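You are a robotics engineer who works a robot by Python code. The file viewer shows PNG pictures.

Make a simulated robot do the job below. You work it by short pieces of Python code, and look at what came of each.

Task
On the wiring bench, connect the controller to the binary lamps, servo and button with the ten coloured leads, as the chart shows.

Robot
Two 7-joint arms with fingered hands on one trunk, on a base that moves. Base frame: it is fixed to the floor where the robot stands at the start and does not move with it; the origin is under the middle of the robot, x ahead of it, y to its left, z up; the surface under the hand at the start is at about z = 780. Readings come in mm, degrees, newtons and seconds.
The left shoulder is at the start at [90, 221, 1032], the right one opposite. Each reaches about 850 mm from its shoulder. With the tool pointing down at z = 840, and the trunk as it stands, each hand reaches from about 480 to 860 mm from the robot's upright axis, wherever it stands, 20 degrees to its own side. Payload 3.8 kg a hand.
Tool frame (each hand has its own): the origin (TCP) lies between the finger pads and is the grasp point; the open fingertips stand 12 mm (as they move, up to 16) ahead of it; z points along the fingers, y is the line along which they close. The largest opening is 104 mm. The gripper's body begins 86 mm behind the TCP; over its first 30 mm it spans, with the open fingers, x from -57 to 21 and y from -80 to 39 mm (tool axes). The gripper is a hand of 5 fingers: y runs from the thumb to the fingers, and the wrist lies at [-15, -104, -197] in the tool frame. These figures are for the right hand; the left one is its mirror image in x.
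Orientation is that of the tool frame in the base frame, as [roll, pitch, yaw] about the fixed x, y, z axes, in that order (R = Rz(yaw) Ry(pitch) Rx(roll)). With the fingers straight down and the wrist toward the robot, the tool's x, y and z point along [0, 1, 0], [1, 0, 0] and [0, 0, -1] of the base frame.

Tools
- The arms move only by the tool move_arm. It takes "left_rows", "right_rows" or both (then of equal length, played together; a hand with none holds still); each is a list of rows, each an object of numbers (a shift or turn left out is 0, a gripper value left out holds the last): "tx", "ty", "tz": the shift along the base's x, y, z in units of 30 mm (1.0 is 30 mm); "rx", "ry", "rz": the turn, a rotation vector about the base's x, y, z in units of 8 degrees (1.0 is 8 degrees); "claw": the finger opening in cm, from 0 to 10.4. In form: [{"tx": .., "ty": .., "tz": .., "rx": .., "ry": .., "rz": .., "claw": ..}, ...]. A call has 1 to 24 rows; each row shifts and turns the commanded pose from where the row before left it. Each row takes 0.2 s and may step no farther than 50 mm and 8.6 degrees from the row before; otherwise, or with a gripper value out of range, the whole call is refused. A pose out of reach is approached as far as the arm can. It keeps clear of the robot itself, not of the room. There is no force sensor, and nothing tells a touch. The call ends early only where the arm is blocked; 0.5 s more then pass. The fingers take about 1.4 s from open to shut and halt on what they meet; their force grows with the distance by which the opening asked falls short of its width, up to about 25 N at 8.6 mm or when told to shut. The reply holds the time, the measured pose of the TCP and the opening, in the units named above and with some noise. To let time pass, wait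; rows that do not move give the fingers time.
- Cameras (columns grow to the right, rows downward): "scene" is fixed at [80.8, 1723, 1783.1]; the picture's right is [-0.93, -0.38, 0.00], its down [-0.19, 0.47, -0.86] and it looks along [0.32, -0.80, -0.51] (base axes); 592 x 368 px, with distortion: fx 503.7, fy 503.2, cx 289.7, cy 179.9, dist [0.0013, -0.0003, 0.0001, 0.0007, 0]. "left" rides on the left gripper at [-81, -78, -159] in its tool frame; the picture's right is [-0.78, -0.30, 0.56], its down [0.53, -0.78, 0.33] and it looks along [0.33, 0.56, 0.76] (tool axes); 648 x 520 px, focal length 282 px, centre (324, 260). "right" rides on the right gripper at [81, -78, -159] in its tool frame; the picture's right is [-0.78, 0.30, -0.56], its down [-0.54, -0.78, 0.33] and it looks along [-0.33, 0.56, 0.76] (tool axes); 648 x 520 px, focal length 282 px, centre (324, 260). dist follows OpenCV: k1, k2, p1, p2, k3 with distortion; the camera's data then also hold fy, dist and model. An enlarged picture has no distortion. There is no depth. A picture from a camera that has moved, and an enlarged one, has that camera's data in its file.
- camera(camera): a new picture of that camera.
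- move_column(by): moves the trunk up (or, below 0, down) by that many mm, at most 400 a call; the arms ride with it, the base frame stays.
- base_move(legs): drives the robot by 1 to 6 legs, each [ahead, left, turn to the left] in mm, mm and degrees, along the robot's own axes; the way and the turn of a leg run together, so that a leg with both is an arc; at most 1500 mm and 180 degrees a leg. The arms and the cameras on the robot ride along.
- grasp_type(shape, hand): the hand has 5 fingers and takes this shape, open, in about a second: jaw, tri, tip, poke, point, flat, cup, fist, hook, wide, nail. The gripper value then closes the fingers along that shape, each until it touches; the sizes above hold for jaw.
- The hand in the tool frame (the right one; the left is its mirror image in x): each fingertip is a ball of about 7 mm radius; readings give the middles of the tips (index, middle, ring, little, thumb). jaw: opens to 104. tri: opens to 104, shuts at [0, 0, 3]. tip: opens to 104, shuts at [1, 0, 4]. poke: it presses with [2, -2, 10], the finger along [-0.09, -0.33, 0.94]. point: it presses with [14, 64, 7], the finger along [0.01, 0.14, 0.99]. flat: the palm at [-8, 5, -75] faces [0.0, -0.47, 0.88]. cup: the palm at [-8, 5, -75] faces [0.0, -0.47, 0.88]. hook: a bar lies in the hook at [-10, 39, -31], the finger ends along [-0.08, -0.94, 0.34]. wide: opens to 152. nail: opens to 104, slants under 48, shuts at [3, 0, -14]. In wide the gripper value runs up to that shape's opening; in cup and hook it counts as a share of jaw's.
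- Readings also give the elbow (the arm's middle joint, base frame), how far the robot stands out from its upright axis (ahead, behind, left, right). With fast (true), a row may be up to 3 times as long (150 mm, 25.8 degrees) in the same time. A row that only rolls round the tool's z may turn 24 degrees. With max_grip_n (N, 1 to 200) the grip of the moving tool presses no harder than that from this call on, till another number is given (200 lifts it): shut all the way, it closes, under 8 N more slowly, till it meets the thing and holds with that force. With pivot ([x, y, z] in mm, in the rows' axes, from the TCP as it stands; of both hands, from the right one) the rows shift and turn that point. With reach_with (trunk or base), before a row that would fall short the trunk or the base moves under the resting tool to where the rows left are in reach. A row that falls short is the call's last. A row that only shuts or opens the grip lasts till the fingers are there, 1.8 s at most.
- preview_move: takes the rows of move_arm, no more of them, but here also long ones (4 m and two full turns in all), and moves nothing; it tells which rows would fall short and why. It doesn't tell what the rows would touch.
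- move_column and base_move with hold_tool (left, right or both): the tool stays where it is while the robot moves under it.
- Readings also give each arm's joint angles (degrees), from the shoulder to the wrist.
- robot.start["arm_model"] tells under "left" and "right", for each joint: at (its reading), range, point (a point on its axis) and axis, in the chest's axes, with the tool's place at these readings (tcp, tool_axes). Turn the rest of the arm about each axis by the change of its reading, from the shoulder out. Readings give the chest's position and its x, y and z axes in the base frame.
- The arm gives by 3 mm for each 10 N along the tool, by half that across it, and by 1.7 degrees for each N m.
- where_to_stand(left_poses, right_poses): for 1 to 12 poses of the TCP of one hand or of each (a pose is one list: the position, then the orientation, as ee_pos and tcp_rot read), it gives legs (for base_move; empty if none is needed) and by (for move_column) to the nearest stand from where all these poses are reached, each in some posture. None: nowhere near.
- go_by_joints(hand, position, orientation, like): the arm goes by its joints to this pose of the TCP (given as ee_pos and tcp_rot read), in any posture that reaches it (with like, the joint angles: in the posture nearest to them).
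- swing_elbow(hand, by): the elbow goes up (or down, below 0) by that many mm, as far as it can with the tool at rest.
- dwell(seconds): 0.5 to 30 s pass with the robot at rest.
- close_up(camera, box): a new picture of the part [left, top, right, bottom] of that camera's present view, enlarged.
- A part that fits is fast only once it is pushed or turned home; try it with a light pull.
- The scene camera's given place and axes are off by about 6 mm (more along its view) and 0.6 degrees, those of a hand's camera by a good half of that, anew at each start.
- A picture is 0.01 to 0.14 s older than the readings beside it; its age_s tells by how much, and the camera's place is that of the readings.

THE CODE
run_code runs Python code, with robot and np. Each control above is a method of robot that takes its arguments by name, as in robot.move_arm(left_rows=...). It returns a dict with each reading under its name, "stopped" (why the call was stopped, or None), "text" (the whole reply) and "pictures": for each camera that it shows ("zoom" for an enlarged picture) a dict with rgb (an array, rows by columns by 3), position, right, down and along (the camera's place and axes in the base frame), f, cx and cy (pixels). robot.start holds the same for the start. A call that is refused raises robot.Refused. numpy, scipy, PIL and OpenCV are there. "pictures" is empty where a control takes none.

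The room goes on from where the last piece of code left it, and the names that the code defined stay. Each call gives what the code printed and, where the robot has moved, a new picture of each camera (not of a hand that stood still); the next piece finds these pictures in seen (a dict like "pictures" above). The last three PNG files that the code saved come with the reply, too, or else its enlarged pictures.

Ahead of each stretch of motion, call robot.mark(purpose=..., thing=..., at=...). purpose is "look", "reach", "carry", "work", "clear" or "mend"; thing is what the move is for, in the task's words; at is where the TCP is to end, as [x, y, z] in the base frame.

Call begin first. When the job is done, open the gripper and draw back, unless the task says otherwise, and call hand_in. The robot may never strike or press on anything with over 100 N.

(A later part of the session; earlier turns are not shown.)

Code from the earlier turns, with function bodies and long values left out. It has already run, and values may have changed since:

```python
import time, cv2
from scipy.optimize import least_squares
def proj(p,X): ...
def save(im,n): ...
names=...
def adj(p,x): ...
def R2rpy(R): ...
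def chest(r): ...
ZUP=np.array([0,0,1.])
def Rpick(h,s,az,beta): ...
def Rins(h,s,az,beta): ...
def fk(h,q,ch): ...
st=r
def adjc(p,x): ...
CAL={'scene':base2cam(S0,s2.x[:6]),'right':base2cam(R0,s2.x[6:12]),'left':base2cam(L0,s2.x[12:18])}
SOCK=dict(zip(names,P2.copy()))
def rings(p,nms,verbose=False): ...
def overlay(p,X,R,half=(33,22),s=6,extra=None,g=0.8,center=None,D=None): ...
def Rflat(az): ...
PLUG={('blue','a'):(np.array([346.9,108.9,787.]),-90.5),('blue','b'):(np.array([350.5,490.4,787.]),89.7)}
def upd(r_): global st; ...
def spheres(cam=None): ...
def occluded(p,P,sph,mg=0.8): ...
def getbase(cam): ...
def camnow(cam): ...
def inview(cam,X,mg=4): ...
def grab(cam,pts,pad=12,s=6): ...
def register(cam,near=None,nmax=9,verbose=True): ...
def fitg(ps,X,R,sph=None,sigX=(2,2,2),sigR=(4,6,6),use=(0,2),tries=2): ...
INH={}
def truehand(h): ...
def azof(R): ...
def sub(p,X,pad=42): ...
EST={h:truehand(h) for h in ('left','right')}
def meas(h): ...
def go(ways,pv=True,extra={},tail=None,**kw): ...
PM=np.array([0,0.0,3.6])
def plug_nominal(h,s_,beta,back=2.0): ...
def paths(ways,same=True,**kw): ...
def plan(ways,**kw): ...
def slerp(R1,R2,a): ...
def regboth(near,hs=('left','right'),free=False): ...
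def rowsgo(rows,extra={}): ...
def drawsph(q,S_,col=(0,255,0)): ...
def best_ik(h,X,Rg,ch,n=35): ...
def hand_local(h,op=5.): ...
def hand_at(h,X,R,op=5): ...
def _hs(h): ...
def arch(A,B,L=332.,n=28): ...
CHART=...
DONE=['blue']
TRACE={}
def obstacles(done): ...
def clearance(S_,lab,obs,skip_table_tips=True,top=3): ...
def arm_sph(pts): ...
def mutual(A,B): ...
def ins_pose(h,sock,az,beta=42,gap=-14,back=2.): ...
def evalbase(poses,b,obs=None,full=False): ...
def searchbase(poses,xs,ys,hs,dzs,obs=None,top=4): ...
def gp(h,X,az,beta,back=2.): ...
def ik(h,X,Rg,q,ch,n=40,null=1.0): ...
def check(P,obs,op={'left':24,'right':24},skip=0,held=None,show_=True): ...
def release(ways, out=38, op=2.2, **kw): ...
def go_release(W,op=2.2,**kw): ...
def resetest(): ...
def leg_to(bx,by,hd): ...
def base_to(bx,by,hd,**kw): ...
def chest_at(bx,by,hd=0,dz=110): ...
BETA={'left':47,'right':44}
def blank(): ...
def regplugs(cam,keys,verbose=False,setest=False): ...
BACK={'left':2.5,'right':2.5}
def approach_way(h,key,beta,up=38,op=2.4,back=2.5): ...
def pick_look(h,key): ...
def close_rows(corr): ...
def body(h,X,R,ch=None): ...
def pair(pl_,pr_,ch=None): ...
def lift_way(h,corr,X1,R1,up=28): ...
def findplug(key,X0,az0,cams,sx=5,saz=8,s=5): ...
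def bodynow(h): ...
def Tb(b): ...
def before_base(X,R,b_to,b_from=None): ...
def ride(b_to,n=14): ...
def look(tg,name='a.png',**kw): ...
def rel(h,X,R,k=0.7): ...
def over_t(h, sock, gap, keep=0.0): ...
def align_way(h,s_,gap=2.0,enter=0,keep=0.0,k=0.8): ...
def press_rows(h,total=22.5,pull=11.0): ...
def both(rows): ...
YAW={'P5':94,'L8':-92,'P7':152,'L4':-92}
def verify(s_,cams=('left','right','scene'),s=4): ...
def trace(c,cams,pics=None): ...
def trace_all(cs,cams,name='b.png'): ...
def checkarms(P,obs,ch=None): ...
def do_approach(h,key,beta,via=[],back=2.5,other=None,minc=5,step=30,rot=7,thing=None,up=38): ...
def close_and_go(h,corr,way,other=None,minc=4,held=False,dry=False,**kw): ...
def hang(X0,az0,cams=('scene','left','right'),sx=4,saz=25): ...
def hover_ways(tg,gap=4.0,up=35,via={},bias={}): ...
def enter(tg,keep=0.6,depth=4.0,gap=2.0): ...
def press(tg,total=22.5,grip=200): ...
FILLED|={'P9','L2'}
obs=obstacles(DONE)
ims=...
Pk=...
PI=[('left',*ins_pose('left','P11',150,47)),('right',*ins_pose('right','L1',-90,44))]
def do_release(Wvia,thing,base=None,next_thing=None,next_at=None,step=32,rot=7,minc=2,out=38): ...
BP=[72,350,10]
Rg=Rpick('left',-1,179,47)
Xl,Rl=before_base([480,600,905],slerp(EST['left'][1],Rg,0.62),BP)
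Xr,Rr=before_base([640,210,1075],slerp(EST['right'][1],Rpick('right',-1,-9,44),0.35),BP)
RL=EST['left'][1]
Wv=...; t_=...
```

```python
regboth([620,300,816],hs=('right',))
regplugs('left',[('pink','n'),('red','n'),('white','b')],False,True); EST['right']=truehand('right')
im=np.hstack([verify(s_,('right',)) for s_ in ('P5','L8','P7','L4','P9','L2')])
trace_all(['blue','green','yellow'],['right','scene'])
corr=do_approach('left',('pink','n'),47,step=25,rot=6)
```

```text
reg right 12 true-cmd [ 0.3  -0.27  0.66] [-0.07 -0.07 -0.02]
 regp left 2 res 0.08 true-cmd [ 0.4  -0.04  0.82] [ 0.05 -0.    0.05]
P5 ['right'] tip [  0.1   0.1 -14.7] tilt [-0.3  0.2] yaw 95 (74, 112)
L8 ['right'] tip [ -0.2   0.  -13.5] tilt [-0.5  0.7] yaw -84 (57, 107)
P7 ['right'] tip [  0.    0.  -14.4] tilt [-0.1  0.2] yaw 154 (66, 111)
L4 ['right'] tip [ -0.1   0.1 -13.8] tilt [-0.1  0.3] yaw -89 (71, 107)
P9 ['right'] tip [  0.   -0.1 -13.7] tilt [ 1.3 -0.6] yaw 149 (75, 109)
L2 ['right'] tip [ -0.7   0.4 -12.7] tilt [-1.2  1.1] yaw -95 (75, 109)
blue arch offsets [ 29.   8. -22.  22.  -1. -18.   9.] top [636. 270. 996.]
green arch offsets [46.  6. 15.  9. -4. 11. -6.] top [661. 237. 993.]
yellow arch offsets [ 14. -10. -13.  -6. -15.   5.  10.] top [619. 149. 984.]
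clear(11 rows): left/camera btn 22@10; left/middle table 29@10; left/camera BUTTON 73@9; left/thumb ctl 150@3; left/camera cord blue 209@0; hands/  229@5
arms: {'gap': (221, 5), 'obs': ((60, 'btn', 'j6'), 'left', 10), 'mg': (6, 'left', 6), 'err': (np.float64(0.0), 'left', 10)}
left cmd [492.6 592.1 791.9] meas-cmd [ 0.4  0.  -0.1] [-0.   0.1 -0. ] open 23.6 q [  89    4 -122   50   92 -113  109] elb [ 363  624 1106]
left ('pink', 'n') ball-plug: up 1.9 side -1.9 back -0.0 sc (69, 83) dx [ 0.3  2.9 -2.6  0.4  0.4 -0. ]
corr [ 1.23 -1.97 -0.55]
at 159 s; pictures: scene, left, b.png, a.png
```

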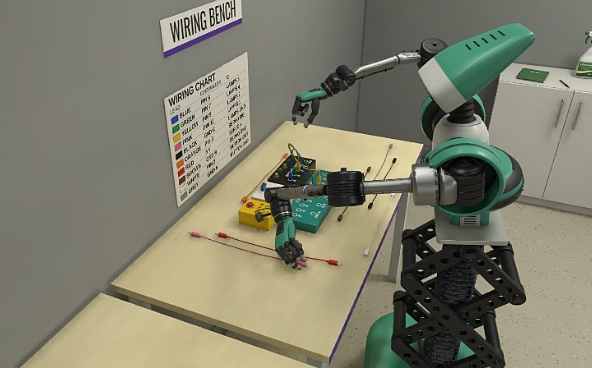

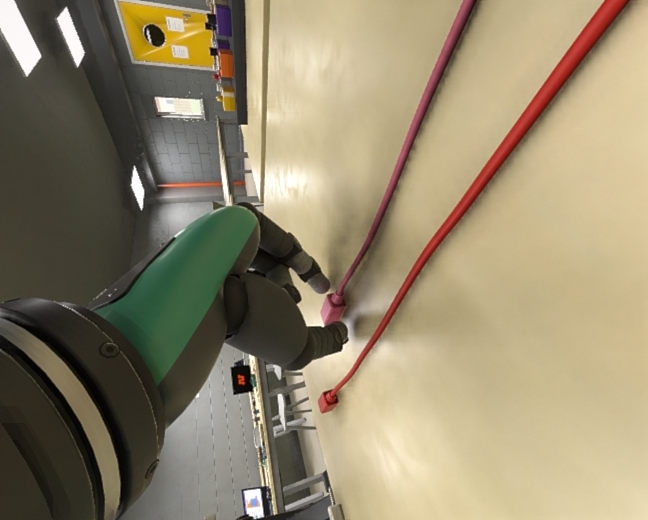

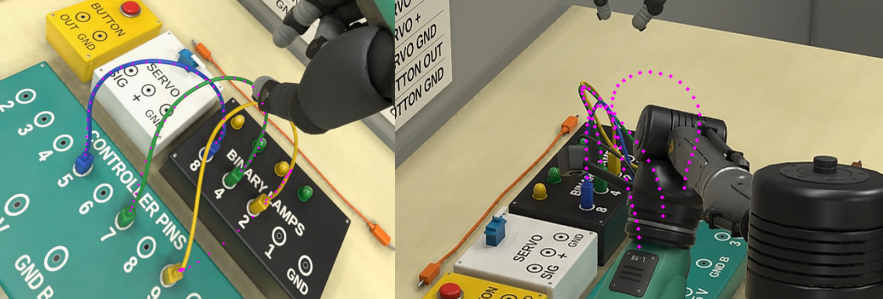

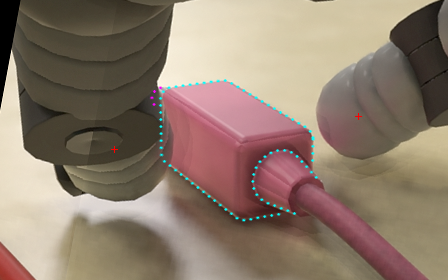

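```python
def pick_look(h,key):
    X,az=PLUG[key]; sp=spheres(); p=sub(grab(h,[X],pad=30),X,40)
    X1,R1,inf=fitg([p],X,Rflat(az),sp,sigX=(1.5,2,1.5),sigR=(2,0.7,1.5))
    t,R=truehand(h); ry=(X1-p['position']); ry/=np.linalg.norm(ry); Xe=X+(t-EST[h][0]); X2=X1-ry*(ry@(X1-Xe))*0.8
    B=t+R@PM; R1f=Rflat(azof(R1)); d=R1f.T@(B-X2)
    print(h,key,'ball-plug: up %.1f side %.1f back %.1f'%(-d[0],d[1],-d[2]),'sc',inf['score'],'dx',inf['dx'].round(1))
    corr=R1f@(np.array([-1.5,0,-BACK[h]])-d)
    ft=np.array(st[h+'_fingertips'])[[0,4]]@R.T+t
    return corr,overlay(p,X1,R1,(32,20),7,extra=ft)
def do_approach(h,key,beta,via=[],back=2.5,other=None,minc=5,step=30,rot=7,thing=None,up=38,gap=22):
    ways={h:list(via)+approach_way(h,key,beta,back=back,up=up)}; ways.update(other or {}); obs=obstacles(DONE); P=paths(ways,step=step,rot=rot)
    o=check(P,obs,op={'left':24,'right':24}); w=checkarms(P,obs)
    robot.mark(purpose='reach',thing=thing or key[0]+' lead plug',at=ways[h][-1][0].tolist()); blank()
    if o[0][1][0]>=minc and w['gap'][0]>=gap and w['obs'][0][0]>=minc and go(ways,step=step,rot=rot):
        corr,im=pick_look(h,key); print('corr',corr); save(im,'a.png'); return corr
    print('NOT DONE')
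def do_close(h,key,corr,grip=13):
    rowsgo({h+'_rows':close_rows(corr)},extra={'max_grip_n':grip})
    t,R=truehand(h); xp,Rp=plug_nominal(h,-1,BETA[h],BACK[h]-0.7); xp=xp-[0,1,0]; X0=t+R@xp
    p=sub(grab(h,[X0],pad=30),X0,40); X1,R1,inf=fitg([p],X0,R@Rp,spheres(),sigX=(1.2,1.2,1.0),sigR=(3,2,6))
    INH[h]=(R.T@(X1-t),R.T@R1); f=np.array(st[h+'_fingertips'])
    print('held? opening',st[h+'_opening'],f[0],f[4],'sc',inf['score'],'dx',inf['dx'].round(1))
    save(overlay(p,X1,R1,(32,20),7),'a.png'); return 3<st[h+'_opening']<14 and inf['score'][0]>25
def do_move(ways,purpose,thing,held=False,minc=4,skip=0,dry=False,gap=22,**kw):
    obs=obstacles(DONE); P=paths(ways,**kw); o=check(P,obs,op={'left':6,'right':6},skip=skip,held=held); w=checkarms(P,obs); h=list(ways)[0]
    bad=[a for a in o if a[1][0]<minc and a[0][0]!='span']
    if dry: t_=robot.preview_move(**plan(ways,**kw))['text']; print([l for l in t_.split('\n') if 'short' in l]); return None
    if bad or w['gap'][0]<gap or w['obs'][0][0]<minc: print('NOT MOVED'); return None
    robot.mark(purpose=purpose,thing=thing,at=np.array(ways[h][-1][0],float).tolist()); return go(ways,**kw)
corr,im=pick_look('left',('pink','n')); print(corr)
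ok=do_close('left',('pink','n'),corr)
```

```text
left ('pink', 'n') ball-plug: up 2.7 side -0.9 back 2.1 sc (70, 83) dx [ 0.3  2.9 -2.6  0.5  0.3 -0. ]
[ 0.41 -0.93 -1.18]
left cmd [493.  591.2 790.8] meas-cmd [-0.5  1.1  0.7] [0.2 0.1 0.2] open 2.2 q [  88    4 -122   49   92 -113  109] elb [ 359  624 1102]
held? opening 2.2 [-0.9 13.9  6.2] [  0.3 -11.3   4.2] sc (60, 72) dx [ 0.3 -1.1 -1.3  0.9  0.3  1.6]
at 160 s; pictures: scene, left, a.png
```

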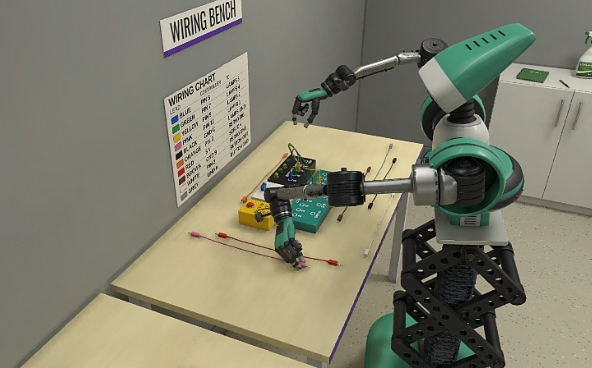

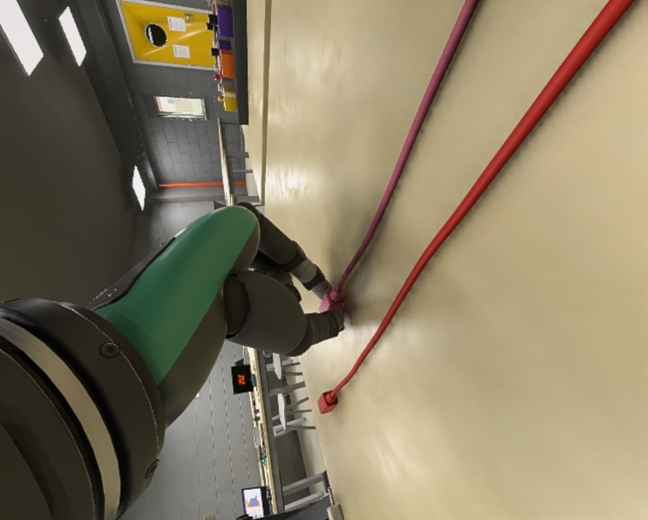

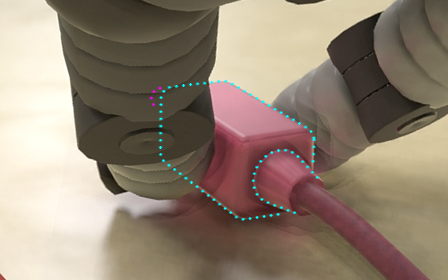

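```python
TRACE['yellow']=arch(SOCK['P9']+[0,0,36],SOCK['L2']+[0,0,36])+np.sin(np.linspace(0,np.pi,85))[:,None]**2*[30,40,-5]
Xh=np.array([352,660,880.]); Rh=Rpick('left',-1,170,75); Rg=Rpick('right',-1,-11,44)
ways={'left':lift_way('left',np.zeros(3),Xh,Rh),'right':[(np.array([720,490,1030.]),slerp(EST['right'][1],Rg,0.65))]}
blank()
if do_move(ways,'carry','pink lead, near plug',skip=2,step=24,rot=7):
    register('right',near=[640,400,826],nmax=12,verbose=False)
    save(findplug(('pink','f'),[698,590,787],-11,['scene','right'],sx=9,saz=6),'a.png')
    print(st['left_fingertips'][0],st['left_fingertips'][4])
    W={'right':approach_way('right',('pink','f'),44)}; do_move(W,'','',dry=True,step=30,rot=7)
```

```text
clear(14 rows): left/camera btn 39@2; left/middle table 50@2; right/thumb cord blue 55@3; right/thumb cord green 62@2; left/camera BUTTON 88@2; right/thumb cord yellow 91@2; right/index table 99@3
arms: {'gap': (91, 10), 'obs': ((64, 'btn', 'j6'), 'left', 0), 'mg': (0, 'right', 10), 'err': (np.float64(140.4), 'right', 13)}
NOT MOVED: ['right hand would fall short: row 12, 13, 14 (row 12: joint 1, 2 at its end (1 is at the shoulder); short by 21.0 mm and 3.0 degrees; another posture of the arm reaches the last pose; with reach_with the robot looks for a place from which the rows are in reach)']
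at 160 s; pictures: scene, a.png
```

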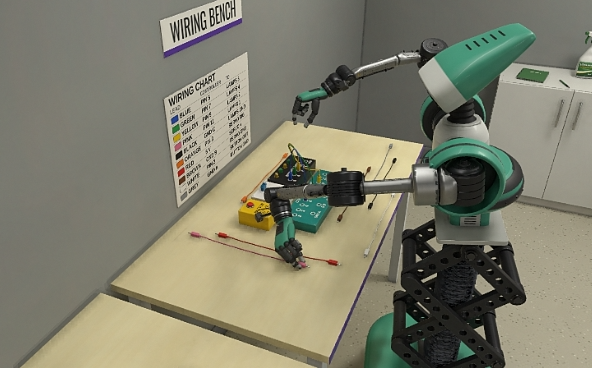

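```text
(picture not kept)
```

```python
blank()
if do_move({'left':ways['left']},'carry','pink lead, near plug',skip=2,step=22,rot=7):
    register('right',near=[640,400,826],nmax=12,verbose=False)
    save(findplug(('pink','f'),[698,590,787],-11,['scene','right'],sx=9,saz=6),'a.png')
    print(st['left_fingertips'][0],st['left_fingertips'][4])
def jointpath(h,X,R,like):
    ch=chest(st); q1,err,mg,pts=ik(h,np.array(X,float),R,like,ch,n=30,null=0.3); q0=np.array(st[h+'_joint angles']); obs=obstacles(DONE); other=bodynow('left' if h=='right' else 'right'); o=[]
    for a in np.linspace(0,1,21):
        p,Rr_,pts,_=fk(h,q0+(q1-q0)*a,ch); A=np.vstack([hand_at(h,p,Rr_,24)[0],arm_sph(pts)[0]])
        o.append((p,clearance(A,['x']*len(A),obs,top=1)[0][0],mutual(A,other)))
    P=np.array([a[0] for a in o]); d=(P[-1]-P[0])/np.linalg.norm(P[-1]-P[0])
    print(q1.round(),'err',round(err,1),'dev',np.linalg.norm(np.cross(P-P[0],d),axis=1).max().round(),'minz',P[:,2].min().round(),'obs',min(a[1] for a in o),'gap',round(min(a[2] for a in o))); print(P[::4].round().tolist())
    return q1
Rg=Rpick('right',-1,PLUG['pink','f'][1],44)
for Xv,a in [([720,490,1030],0.65),([725,560,960],0.85),([720,585,880],1.0)]:
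    jointpath('right',Xv,slerp(EST['right'][1],Rg,a),[110,10,-111,75,-120,30,-151])
```

```text
clear(11 rows): left/camera btn 49@2; left/middle table 58@2; left/camera BUTTON 97@2; left/camera ctl 112@3; hands/  240@2
arms: {'gap': (231, 1), 'obs': ((66, 'btn', 'j6'), 'left', 0), 'mg': (5, 'left', 0), 'err': (np.float64(0.0), 'left', 10)}
left cmd [352. 660. 880.] meas-cmd [-0.2  0.3 -1.1] [-0.3 -0.  -0.2] open 4.5 q [ 117   50 -127  132   77 -104  145] elb [ 235  819 1214]
('pink', 'f') ['scene', 'right'] [700.37 600.59 786.68] -6.9 sc (170, 264) [78, 101] dx [ 0.2 10.8  0.3 -4.1  0.5 -0.4]
[-1.8, 11.1, 5.2] [-1.1, -10.1, 3.3]
[ 122.   19. -120.   84. -113.   29. -153.] err 0.0 dev 107.0 minz 985.0 obs -6 gap 111
[[640.0, 209.0, 1074.0], [679.0, 109.0, 1051.0], [705.0, 169.0, 999.0], [709.0, 330.0, 985.0], [688.0, 464.0, 993.0], [720.0, 490.0, 1030.0]]
[ 114.    3. -125.   69. -120.   25. -155.] err 0.0 dev 161.0 minz 897.0 obs -33 gap 37
[[640.0, 209.0, 1074.0], [688.0, 94.0, 1023.0], [714.0, 175.0, 932.0], [707.0, 373.0, 898.0], [678.0, 523.0, 901.0], [725.0, 560.0, 960.0]]
[ 103.   -5. -128.   60. -133.   23. -156.] err 0.0 dev 215.0 minz 797.0 obs -48 gap 50
[[640.0, 209.0, 1074.0], [691.0, 78.0, 995.0], [708.0, 161.0, 865.0], [692.0, 369.0, 804.0], [665.0, 524.0, 802.0], [720.0, 585.0, 880.0]]
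at 163 s; pictures: scene, left, a.png
```

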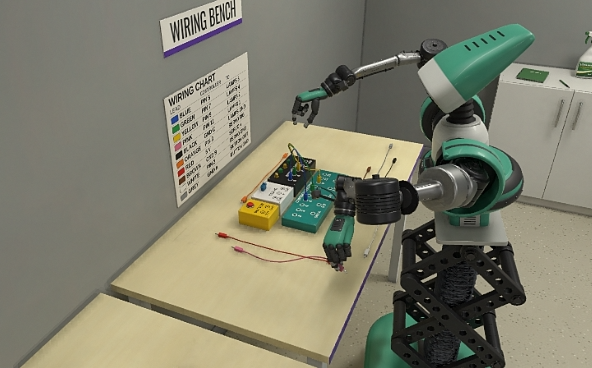

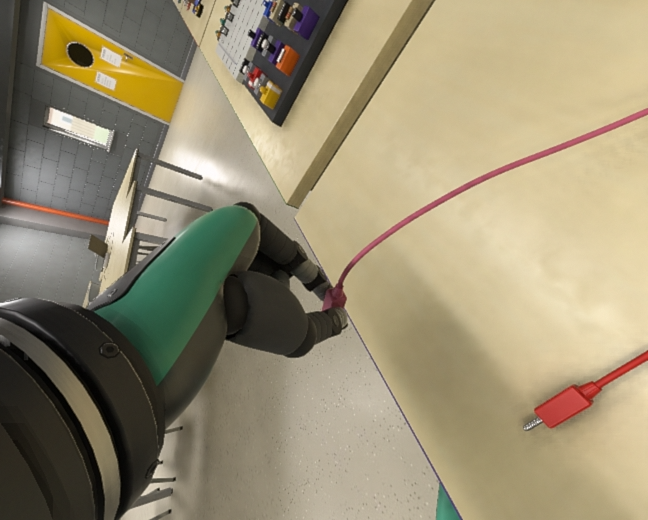

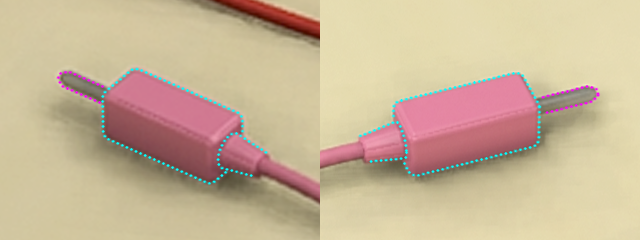

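```python
for Xv,a in [([710,480,1110],0.65),([700,480,1140],0.6),([700,420,1110],0.5)]:
    jointpath('right',Xv,slerp(EST['right'][1],Rg,a),[130,25,-111,85,-105,45,-151])
blank()
```

```text
[ 129.   22. -116.   85.  -99.   35. -164.] err 0.0 dev 79.0 minz 1034.0 obs 31 gap 145
[[640.0, 209.0, 1074.0], [677.0, 113.0, 1069.0], [704.0, 169.0, 1037.0], [709.0, 324.0, 1042.0], [687.0, 455.0, 1064.0], [710.0, 480.0, 1110.0]]
[ 130.   23. -112.   85.  -97.   39. -164.] err 0.0 dev 73.0 minz 1050.0 obs 44 gap 159
[[640.0, 209.0, 1074.0], [676.0, 113.0, 1076.0], [703.0, 165.0, 1051.0], [710.0, 314.0, 1063.0], [687.0, 446.0, 1092.0], [700.0, 480.0, 1140.0]]
[ 129.   35. -114.   94. -102.   37. -157.] err 0.0 dev 63.0 minz 1050.0 obs 40 gap 178
[[640.0, 209.0, 1074.0], [669.0, 119.0, 1075.0], [690.0, 158.0, 1052.0], [697.0, 282.0, 1056.0], [683.0, 396.0, 1076.0], [700.0, 420.0, 1110.0]]
at 163 s; pictures: a.png
```

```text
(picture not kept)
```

```python
Xv=[705,490,1130]; Rv=slerp(EST['right'][1],Rg,0.62); q1=jointpath('right',Xv,Rv,[130,23,-112,85,-97,39,-160])
robot.mark(purpose='reach',thing='pink lead, far plug',at=Xv); blank()
upd(robot.go_by_joints(hand='right',position=Xv,orientation=R2rpy(Rv).tolist(),like=q1.tolist())); EST['right']=(np.array(Xv,float),Rv); print(meas('right')[0]-Xv,np.round(st['right_joint angles']))
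via=[(np.array([735,580,900.]),slerp(Rv,Rg,0.8))]
corr=do_approach('right',('pink','f'),44,via,up=25)
```

```text
[ 130.   20. -114.   83.  -96.   37. -164.] err 0.0 dev 78.0 minz 1042.0 obs 38 gap 151
[[640.0, 209.0, 1074.0], [678.0, 112.0, 1072.0], [706.0, 169.0, 1044.0], [711.0, 326.0, 1054.0], [687.0, 460.0, 1081.0], [705.0, 490.0, 1130.0]]
[ 1.1   0.35 -0.44] [ 128.   21. -111.   83.  -98.   39. -165.]
clear(17 rows): right/middle table 29@16; hands/  46@6; right/wrist btn 82@16; right/camera ctl 101@15; right/thumb BUTTON 120@9; right/wrist cord blue 216@2; right/thumb cord green 254@0
arms: {'gap': (37, 11), 'obs': ((93, 'btn', 'j6'), 'right', 16), 'mg': (8, 'right', 0), 'err': (np.float64(0.0), 'right', 16)}
right cmd [695.3 601.2 791.8] meas-cmd [ 1.   0.9 -0.4] [ 0.1  0.2 -0.3] open 23.5 q [  80   -5 -106   50 -154   28 -166] elb [ 412  245 1069]
right ('pink', 'f') ball-plug: up 2.4 side 0.5 back 2.3 sc (74, 89) dx [ 0.2 -0.2 -1.3  1.8  0.3  0. ]
corr [-0.31 -0.45 -0.9 ]
at 171 s; pictures: scene, right, a.png
```

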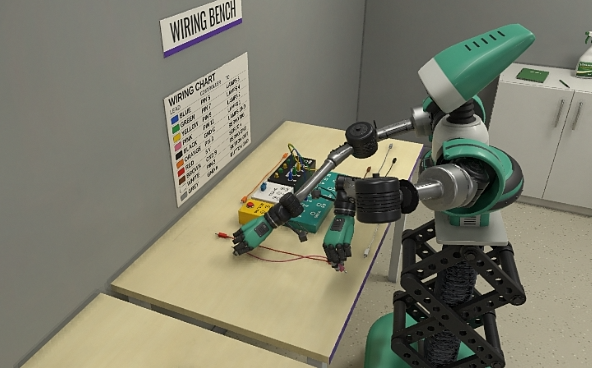

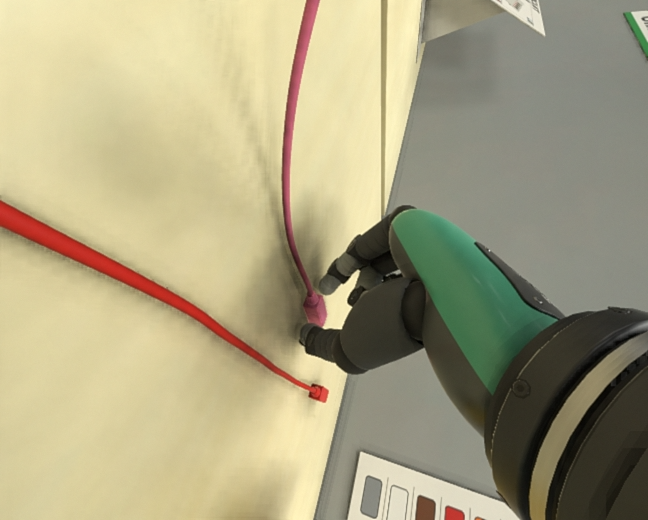

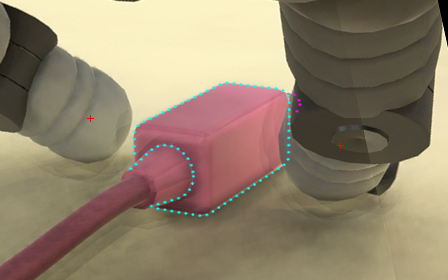

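```python
def do_close(h,key,corr,grip=13):
    rowsgo({h+'_rows':close_rows(corr)},extra={'max_grip_n':grip})
    t,R=truehand(h); xp,Rp=plug_nominal(h,-1,BETA[h],BACK[h]-0.7); xp=xp-[0,1,0]; X0=t+R@xp
    p=sub(grab(h,[X0],pad=30),X0,40); X1,R1,inf=fitg([p],X0,R@Rp,spheres(),sigX=(1.2,1.2,1.0),sigR=(3,2,6))
    INH[h]=(R.T@(X1-t),R.T@R1); f=np.array(st[h+'_fingertips'])
    print('held? tips',f[0],f[4],'sc',inf['score'],'dx',inf['dx'].round(1))
    save(overlay(p,X1,R1,(32,20),7),'a.png'); return 18<f[0][1]-f[4][1]<29 and inf['score'][0]>25
def holding():
    o={h:round(st[h+'_fingertips'][0][1]-st[h+'_fingertips'][4][1],1) for h in EST}; print('tip gaps',o); return all(v>17 for v in o.values())
ok=do_close('right',('pink','f'),corr)
BI=[45,100,10]
Xl,Rl=ins_pose('left','P11',150,47); Xr,Rr=ins_pose('right','L1',-90,44); Xl[2]=1058; Xr[2]=1062
Xl,Rl=before_base(Xl,Rl,BI); Xr,Rr=before_base(Xr,Rr,BI); print(Xl,Xr)
X,R=EST['right']; XL,RL=EST['left']
ways={'right':[(X+[-8,0,35],slerp(R,Rr,0.09),None,2.5),(np.array([675,545,930.]),slerp(R,Rr,0.5),None,7),(np.array([690,420,1055.]),slerp(R,Rr,0.9),None,6),(Xr,Rr,None,3)],
      'left':[(XL+[10,0,10],slerp(RL,Rl,0.1),None,2.5),(np.array([450,600,945.]),slerp(RL,Rl,0.45),None,7),(np.array([560,440,1045.]),slerp(RL,Rl,0.9),None,6),(Xl,Rl,None,3)]}
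if ok and do_move(ways,'carry','pink lead to LAMPS 1 and PIN 11',held=True,skip=2,step=42,rot=8.2): holding()
```

```text
right cmd [695.  600.7 790.9] meas-cmd [0.7 1.8 0.5] [ 0.3  0.  -0.2] open 0.3 q [  80   -5 -106   50 -154   27 -166] elb [ 412  245 1069]
held? tips [ 0.2 13.   6.1] [ -0.1 -12.1   4.3] sc (56, 74) dx [ 0.3  0.1 -1.3  2.9  0.  -2.9]
[ 602.44  340.06 1058.  ] [ 700.26  334.72 1062.  ]
clear(20 rows): span/  -3@2; right plug/plug table 32@2; hands/  42@10; left plug/plug cord blue 60@19; right/middle table 65@2; left/thumb cord blue 72@19; right/little cord green 81@19
arms: {'gap': (42, 10), 'obs': ((98, 'btn', 'j6'), 'right', 0), 'mg': (8, 'left', 2), 'err': (np.float64(0.0), 'right', 19)}
left cmd [ 602.4  340.1 1058. ] meas-cmd [-0.4  2.1 -2.3] [-0.1  0.1  0. ] open 4.7 q [111  10 -99 106  46 -92 165] elb [ 354  648 1231]
right cmd [ 700.3  334.7 1062. ] meas-cmd [0.8 0.8 0.7] [0.1 0.1 0.1] open 4.2 q [  82   56  -66   99 -106   48 -111] elb [ 376  -47 1127]
tip gaps {'left': 22.4, 'right': 22.3}
at 177 s; pictures: scene, right, left, a.png
```

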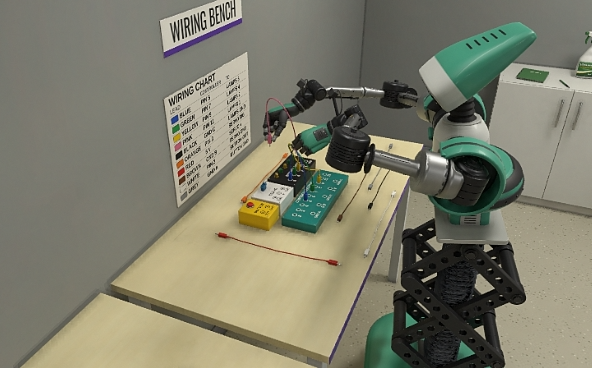

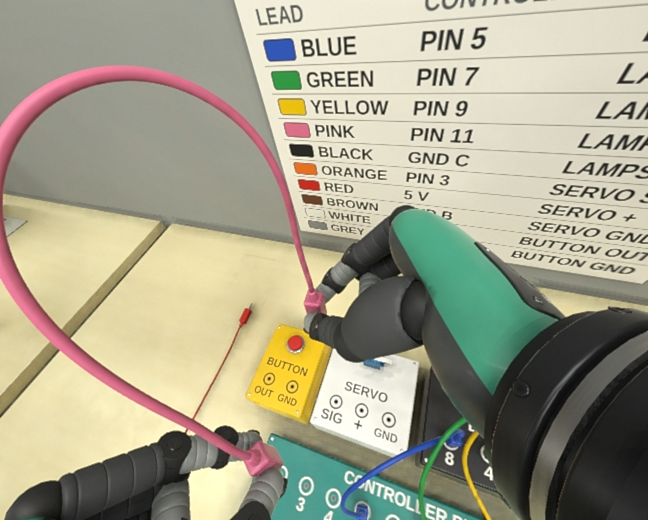

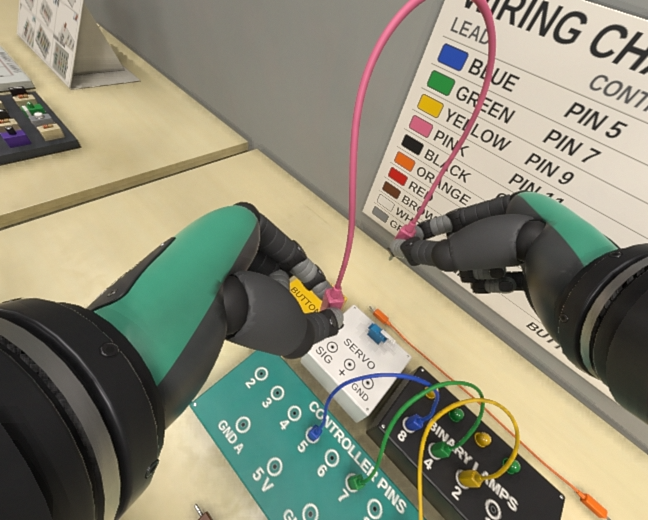

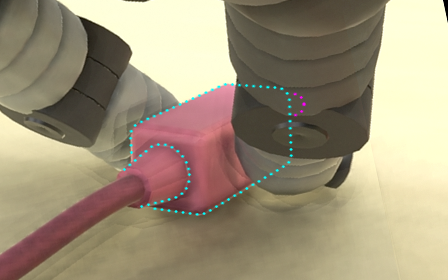

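```python
obs=obstacles(DONE); o=check(ride(BI),obs,op={'left':5,'right':5},held=True)
robot.mark(purpose='carry',thing='pink lead to LAMPS 1 and PIN 11',at=(SOCK['L1']+[0,0,45]).tolist())
assert o[0][1][0]>10
base_to(*BI)
TG={'right':('L1',-90),'left':('P11',150)}
look(TG,sigX=(1.5,1.5,1.5),sigR=(4,5,8),name='b.png')
for h in EST:
    if getbase(h)['done']: EST[h]=truehand(h)
def trace(c,cams,pics=None,wide=1.0):
    a,b=CHART[c]; A,B=SOCK[a]+[0,0,36],SOCK[b]+[0,0,36]; P0=arch(A,B); u=np.r_[(B-A)[:2],0]; u/=np.linalg.norm(u); n=np.cross(ZUP,u); s_=np.linspace(0,1,len(P0))
    w=np.sin(np.pi*s_)**1.5; basis=[(w,n),(w*np.cos(np.pi*s_),n),(w,u),(w*np.cos(np.pi*s_),u),(w,ZUP),(w*np.cos(np.pi*s_),ZUP),(w*np.cos(2*np.pi*s_),n),(w*np.cos(2*np.pi*s_),u),(w*np.cos(2*np.pi*s_),ZUP)]
    Bs=np.array([f[:,None]*d for f,d in basis]); sg=np.array([35,20,28,12,12,14,8,8,8.]); V=[]; sp=np.vstack([bodynow(h) for h in EST])
    for cam in cams:
        p=pics[cam]; im=cv2.GaussianBlur(p['rgb'],(3,3),0.6); hsv=cv2.cvtColor(im,cv2.COLOR_RGB2HSV).astype(int); Hh,Ss,Vv=hsv[...,0]*2,hsv[...,1],hsv[...,2]
        m={'blue':(abs(Hh-226)<14)&(Ss>110),'green':(abs(Hh-130)<18)&(Ss>100),'yellow':(abs(Hh-48)<8)&(Ss>150),'pink':((Hh>325)&(Hh<352))&(Ss>70),'red':((Hh>352)|(Hh<8))&(Ss>140),
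           'orange':(abs(Hh-23)<9)&(Ss>160)&(Vv>130),'brown':(abs(Hh-20)<14)&(Ss>90)&(Vv<150),'black':(Vv<75)&(Ss<70),'grey':(Ss<25)&(Vv>90)&(Vv<175),'white':(Ss<30)&(Vv>170)}[c].astype(np.uint8)
        sc=p['f']/np.linalg.norm(A-p['position']); k=np.ones((int(9*sc)|1,)*2,np.uint8); m&=1-cv2.dilate(cv2.erode(m,k),k)
        V.append((p,cv2.distanceTransform(1-m,cv2.DIST_L2,3)/sc,~occluded(p,P0,sp,0)))
    best=None
    for seed in range(2):
        g=np.random.default_rng(seed); pop=g.normal(size=(8000,9))*sg
        for it in range(10):
            Q=P0+np.einsum('kj,jni->kni',pop,Bs); cost=0.5*((pop/sg)**2).sum(1)+((np.linalg.norm(np.diff(Q,axis=1),axis=2).sum(1)-332)/6)**2
            for p,dt,ok in V:
                uv=proj(p,Q[:,ok]); H,W=dt.shape; ins=(uv[...,0]>0)&(uv[...,0]<W-1)&(uv[...,1]>0)&(uv[...,1]<H-1)
                cost+=np.where(ins,np.minimum(dt[np.clip(uv[...,1].astype(int),0,H-1),np.clip(uv[...,0].astype(int),0,W-1)],20 if it<3 else 8),5).sum(1)*0.4
            o=np.argsort(cost); el=pop[o[:50]]; cb=cost[o[0]]; pop=np.vstack([el,el[g.integers(0,50,2000)]+g.normal(size=(2000,9))*sg*0.3*0.72**it])
        if best is None or cb<best[0]: best=(cb,el[0])
    TRACE[c]=P0+np.einsum('j,jni->ni',best[1],Bs); print(c,'cost',round(best[0]),'top',TRACE[c][TRACE[c][:,2].argmax()].round())
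trace_all(['blue','green','yellow'],['right','left','scene'],'a.png')
```

```text
clear(14 rows): left plug/plug cord blue 37@3; right plug/plug cord green 40@6; right plug/plug cord yellow 40@8; left plug/plug cord yellow 52@8; left/index cord blue 56@3; hands/  57@0; left plug/plug cord green 57@5
base [47.8, 108.7, 9.7] L [ 579.   93. 1055.] R [ 677.   86. 1062.] t 179.3
 reg left 5 true-cmd [-0.37 -1.49 -0.03] [-0.04  0.07  0.09]
 reg right 8 true-cmd [ 0.46 -1.67  0.65] [0.05 0.09 0.01]
right L1 ['left', 'right', 'scene'] TIP [ -1.76   5.12 195.59] tilt [-2.01  0.97] | sc (116, 249) [9, 56, 67] sd [0.22 0.21] dx [ 0.9  0.3 -0.2 -1.1  0.9 -1.8]
left P11 ['left', 'right'] TIP [  0.07   5.18 204.96] tilt [-0.39 -3.23] | sc (61, 155) [23, 64] sd [0.18 0.28] dx [ 0.9 -1.5  3.6 -3.6  1.1  3.4]
blue cost 64 top [634. 271. 997.]
green cost 52 top [665. 234. 993.]
yellow cost 202 top [690. 190. 977.]
at 180 s; pictures: scene, right, left, b.png, a.png
```

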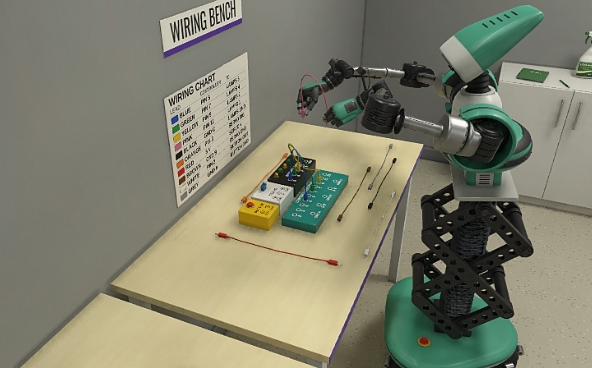

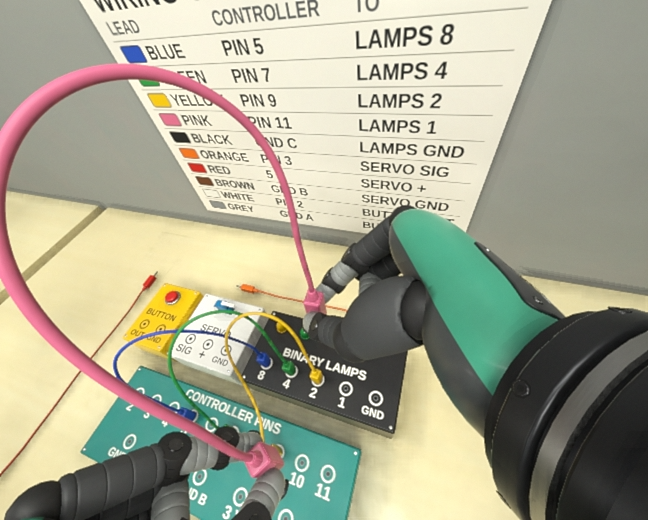

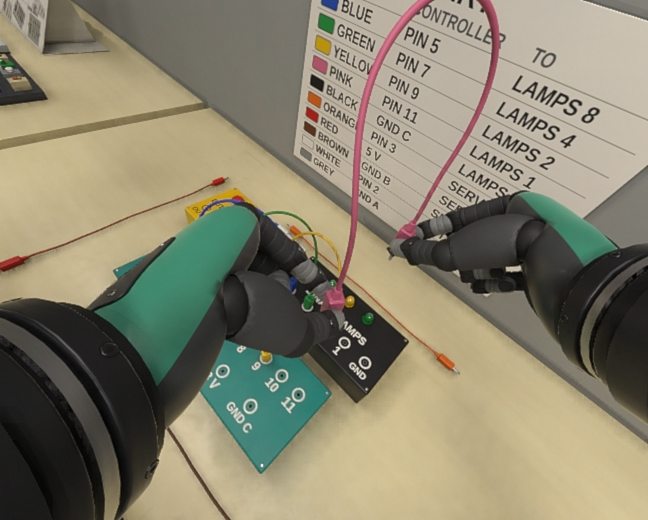

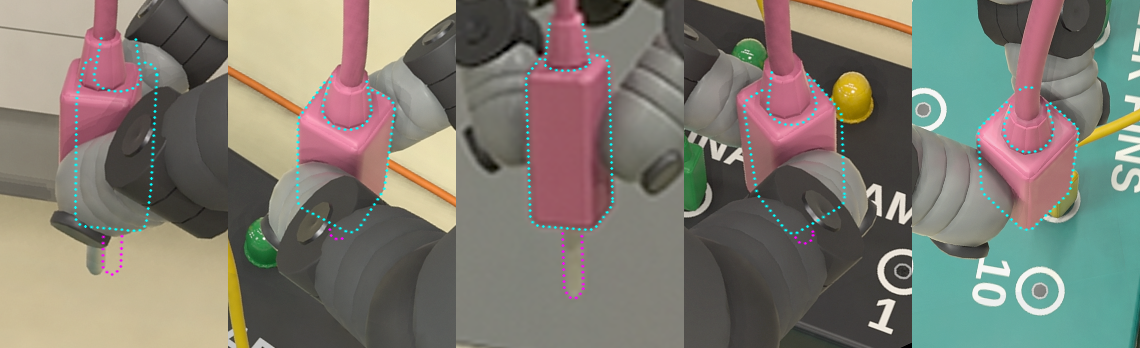

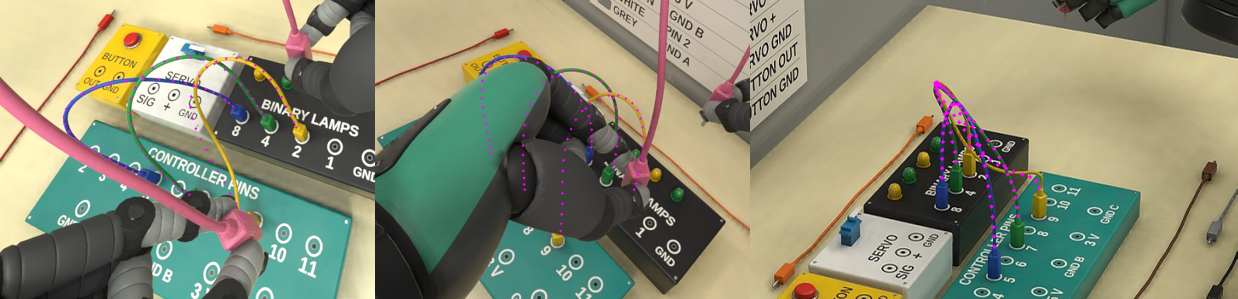

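```python
xp,Rp=plug_nominal('left',-1,47,1.5); INH['left']=(xp+Rp[:,0]*0.8-[0,0.7,0],Rp)
def register(cam,near=None,nmax=12,verbose=True):
    e=getbase(cam)
    if cam=='scene' or e['done']: return e['x']
    Pn=np.array([SOCK[n] for n in names]); b=camnow(cam)
    ok=inview(cam,Pn,10)&~occluded(b,Pn,spheres(),mg=1)&np.array([n not in FILLED for n in names])
    ok&=(b['position'][2]-Pn[:,2])/np.linalg.norm(Pn-b['position'],axis=1)>0.15
    idx=np.where(ok)[0]
    if near is not None: idx=idx[np.argsort(np.linalg.norm(Pn[idx]-near,axis=1))][:nmax]
    if len(idx)==0: print(cam,'no rings'); return e['x']
    p=grab(cam,Pn[idx],pad=11,s=4); o=rings(p,[names[i] for i in idx])
    if not o: print(cam,'no rings found'); return e['x']
    q0=adjc(p['raw'],CAL[cam])
    def f(x): return np.r_[((proj(adj(q0,x),np.array([SOCK[n] for n in o]))-np.array(list(o.values())))/0.12).ravel(),x/[1,1,1,.08,.08,.08]]
    so=least_squares(f,np.zeros(6),loss='soft_l1',f_scale=2); e['x']=so.x; e['done']=True; e['obs']=o; e['rms']=np.std(so.fun[:-6])*0.12
    if verbose or e['rms']>0.25: print(' reg',cam,len(o),so.x,'rms',round(e['rms'],2))
    return so.x
W=hover_ways(TG,gap=6)
if do_move(W,'carry','pink lead to LAMPS 1 and PIN 11',held=True,step=30): look(TG,sigX=(1.5,1.5,1.5),sigR=(4,4,8))
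```

```text
clear(11 rows): left plug/plug ctl 5@10; right plug/plug lmp 5@10; right plug/plug plug L2 26@9; left/little ctl 26@10; left/middle cord yellow 27@10; right/thumb lmp 27@10; left/middle plug P9 28@10
arms: {'gap': (52, 0), 'obs': ((132, 'table', 'elbow'), 'left', 9), 'mg': (11, 'left', 0), 'err': (np.float64(0.0), 'right', 10)}
left cmd [580.   86.6 853.9] meas-cmd [ 0.8 -0.4  0.3] [-0.2 -0.1 -0.2] open 3.4 q [ 66   9 -90  95   1 -92 154] elb [ 296  388 1003]
right cmd [677.6  80.2 872.9] meas-cmd [0.3 0.7 0.2] [ 0.  -0.1 -0.1] open 4.2 q [  64   54  -72   97 -136   30  -93] elb [ 331 -291 1058]
 reg left 12 true-cmd [0.71 0.22 0.96] [-0.28 -0.03 -0.19]
 reg right 5 true-cmd [0.38 0.25 0.35] [ 0.01 -0.12 -0.09]
right L1 ['left', 'right', 'scene'] TIP [0.4  0.01 6.09] tilt [-0.57 -0.09] | sc (137, 240) [50, 58, 45] sd [0.2  0.25] dx [-0.2  0.3  0.3  0.7 -0.1  2.2]
left P11 ['left', 'right'] TIP [ 1.02 -1.37  7.09] tilt [-1.61 -4.37] | sc (113, 157) [56, 69] sd [0.14 0.36] dx [ 0.7 -1.  -0.  -4.3  0.7  1.9]
at 183 s; pictures: scene, right, left, a.png
```

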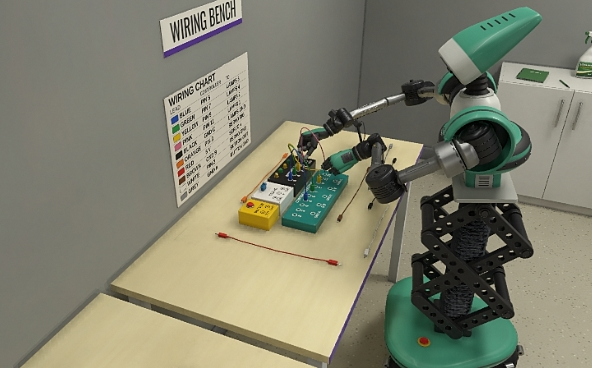

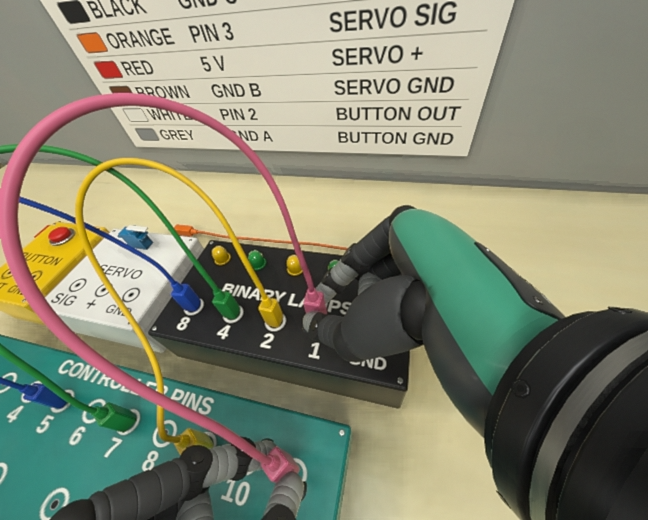

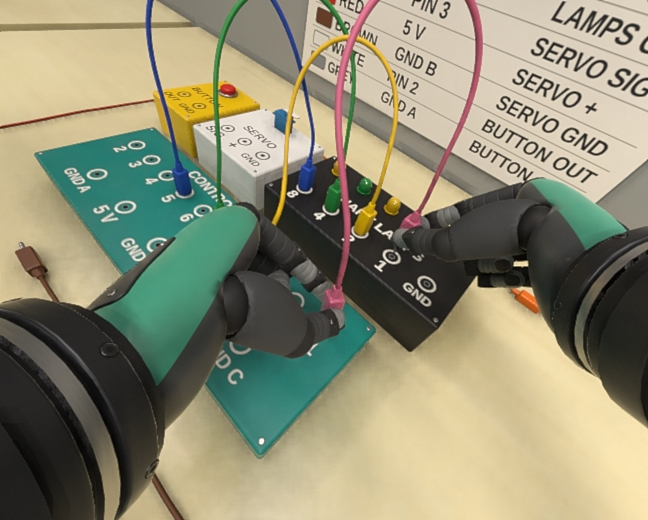

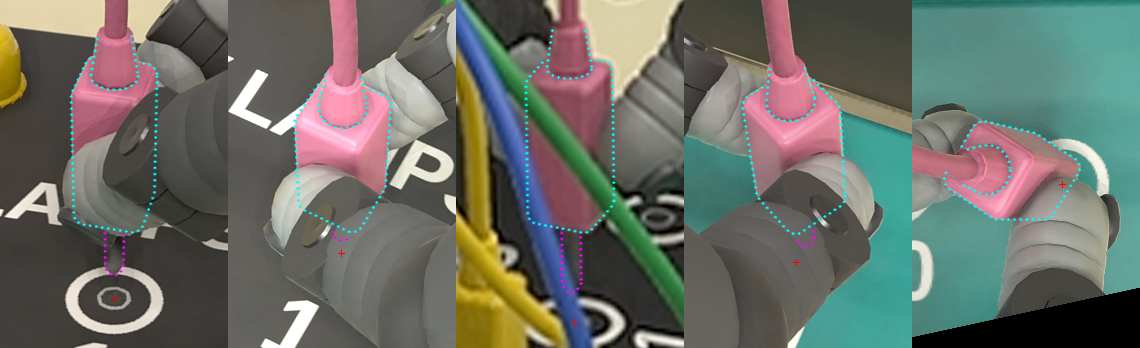

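```python
enter(TG,keep=0.4,depth=3.5)
```

```text
left cmd [578.5  86.6 843.5] meas-cmd [-0.2 -0.5  1.4] [ 0.1 -0.2 -0.2] open 5.1 q [ 65   8 -92  94  -1 -92 154] elb [ 297  383 1001]
right cmd [677.   80.2 863.3] meas-cmd [-0.1  0.1 -0.4] [ 0.   0.2 -0.2] open 4.2 q [  62   53  -72   96 -138   29  -93] elb [ 332 -294 1052]
 reg left 12 true-cmd [ 0.04 -0.4   0.99] [ 0.01 -0.14 -0.23]
 reg right 5 true-cmd [-0.16  0.    0.67] [-0.02  0.14 -0.11]
right L1 ['left', 'right', 'scene'] TIP [ 0.27  0.15 -2.8 ] tilt [1.12 0.75] | sc (131, 235) [50, 56, 43] sd [0.21 0.2 ] dx [-0.   0.1 -0.4 -1.6  0.9 -0.2]
left P11 ['left', 'right', 'scene'] TIP [ 0.   -0.09 -2.68] tilt [ 1.5  -0.58] | sc (122, 179) [60, 70, 3] sd [0.13 0.26] dx [-0.3  0.3 -0.7  1.8  1.3  0.1]
at 184 s; pictures: scene, right, left, a.png
```

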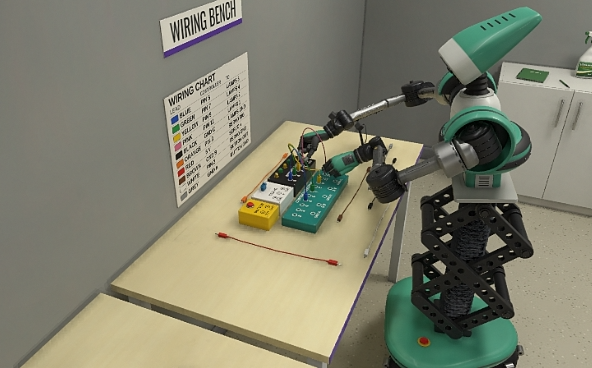

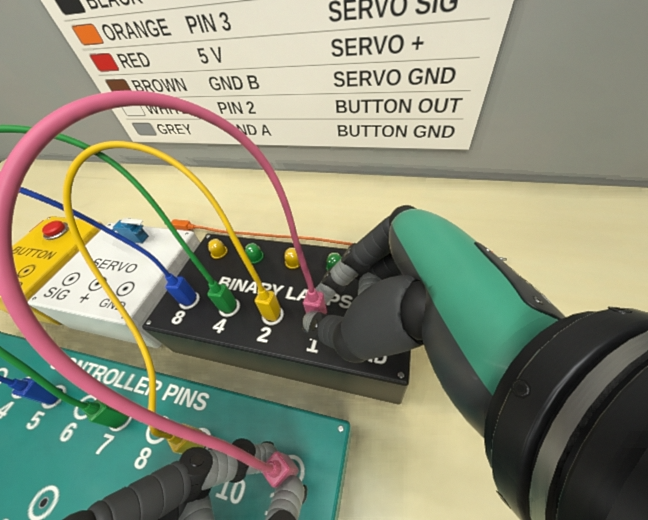

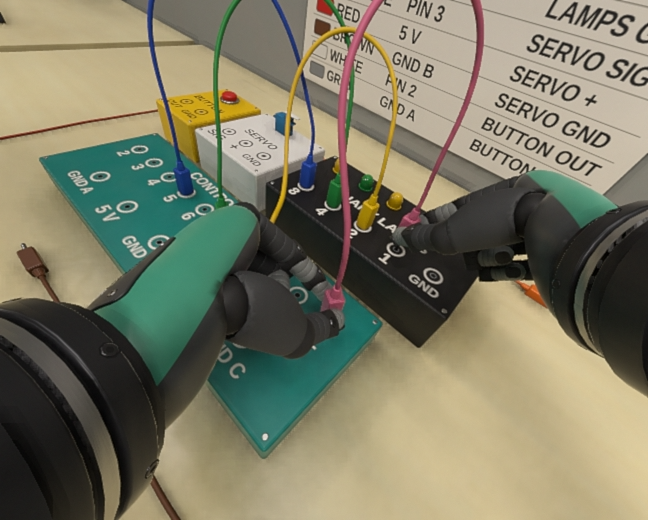

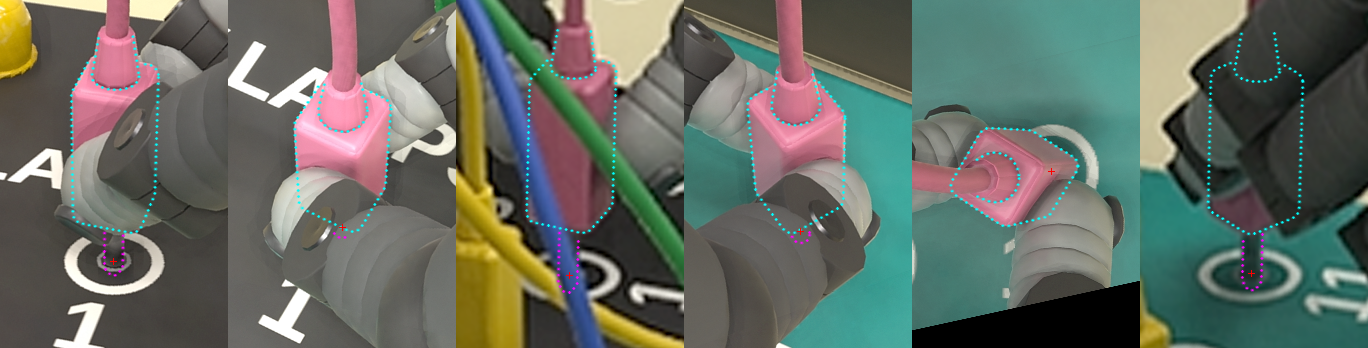

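```python
press(TG)
obs=obstacles(DONE+['pink'])
Pk=[gp('right',*PLUG['black','a'],44),gp('left',*PLUG['black','b'],44),('right',np.array([420,-95,880.]),Rins('right',-1,-100,44)),('left',*ins_pose('left','GC',130,44)),('right',*ins_pose('right','LG',-90,44))]
res=searchbase(Pk,[-60,-30,0,30],[-200,-150,-100,-50,0,50],[-10,0,10],[110],obs,6)
for az in (110,120,130,140): print(az,clearance(*hand_at('left',*ins_pose('left','GC',az,44),22),obs))
```

```text
left cmd [579.   86.4 831.2] meas-cmd [ 0.3 -0.6  1. ] [ 0.  -0.2 -0.3] open 4.4 q [ 61   7 -90  92  -5 -91 152] elb [288 378 986]
right cmd [677.3  80.4 851.5] meas-cmd [-0.8 -0.6 -0.3] [ 0.  -0.1 -0.1] open 3.7 q [  61   53  -72   95 -139   28  -92] elb [ 332 -290 1044]
 reg left 11 true-cmd [ 0.05 -0.49  1.51] [-0.05 -0.2  -0.26]
 reg right 4 true-cmd [-0.45  0.44  0.45] [ 0.1  -0.12 -0.04]
right L1 ['left', 'right', 'scene'] TIP [  0.3    0.55 -13.88] tilt [0.32 1.6 ] | sc (119, 240) [49, 68, 26] sd [0.23 0.35] dx [-0.6  0.4 -1.   1.1  0.7 -1.3]
left P11 ['left', 'right', 'scene'] TIP [  0.34  -0.11 -14.16] tilt [ 0.63 -1.41] | sc (109, 177) [56, 70, 6] sd [0.15 0.26] dx [-0.1 -0.7 -0.3 -1.2 -0.3  3.9]
   (9, (-30, 50, 0, 110), [(12, 102), (13, 102), (9, 173), (32, 126), (24, 132)])
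   (9, (0, 50, -10, 110), [(12, 102), (9, 102), (14, 173), (19, 126), (20, 132)])
   (7, (0, 0, -10, 110), [(13, 102), (7, 102), (9, 173), (17, 126), (24, 132)])
   (7, (30, 50, -10, 110), [(10, 102), (7, 102), (9, 173), (14, 126), (36, 132)])
   (6, (-60, 50, 10, 110), [(11, 102), (16, 102), (6, 173), (48, 126), (26, 132)])
   (5, (-30, 50, 10, 110), [(8, 102), (15, 102), (5, 173), (41, 126), (41, 132)])
110 [(8, 'ctl', 'index'), (19, 'plug P9', 'index'), (23, 'cord yellow', 'index')]
120 [(8, 'ctl', 'index'), (22, 'plug P9', 'index'), (28, 'cord yellow', 'index')]
130 [(8, 'ctl', 'index'), (25, 'plug P9', 'index'), (32, 'cord yellow', 'index')]
140 [(8, 'ctl', 'index'), (29, 'plug P9', 'index'), (36, 'cord yellow', 'index')]
at 187 s; pictures: scene, right, left, a.png
```

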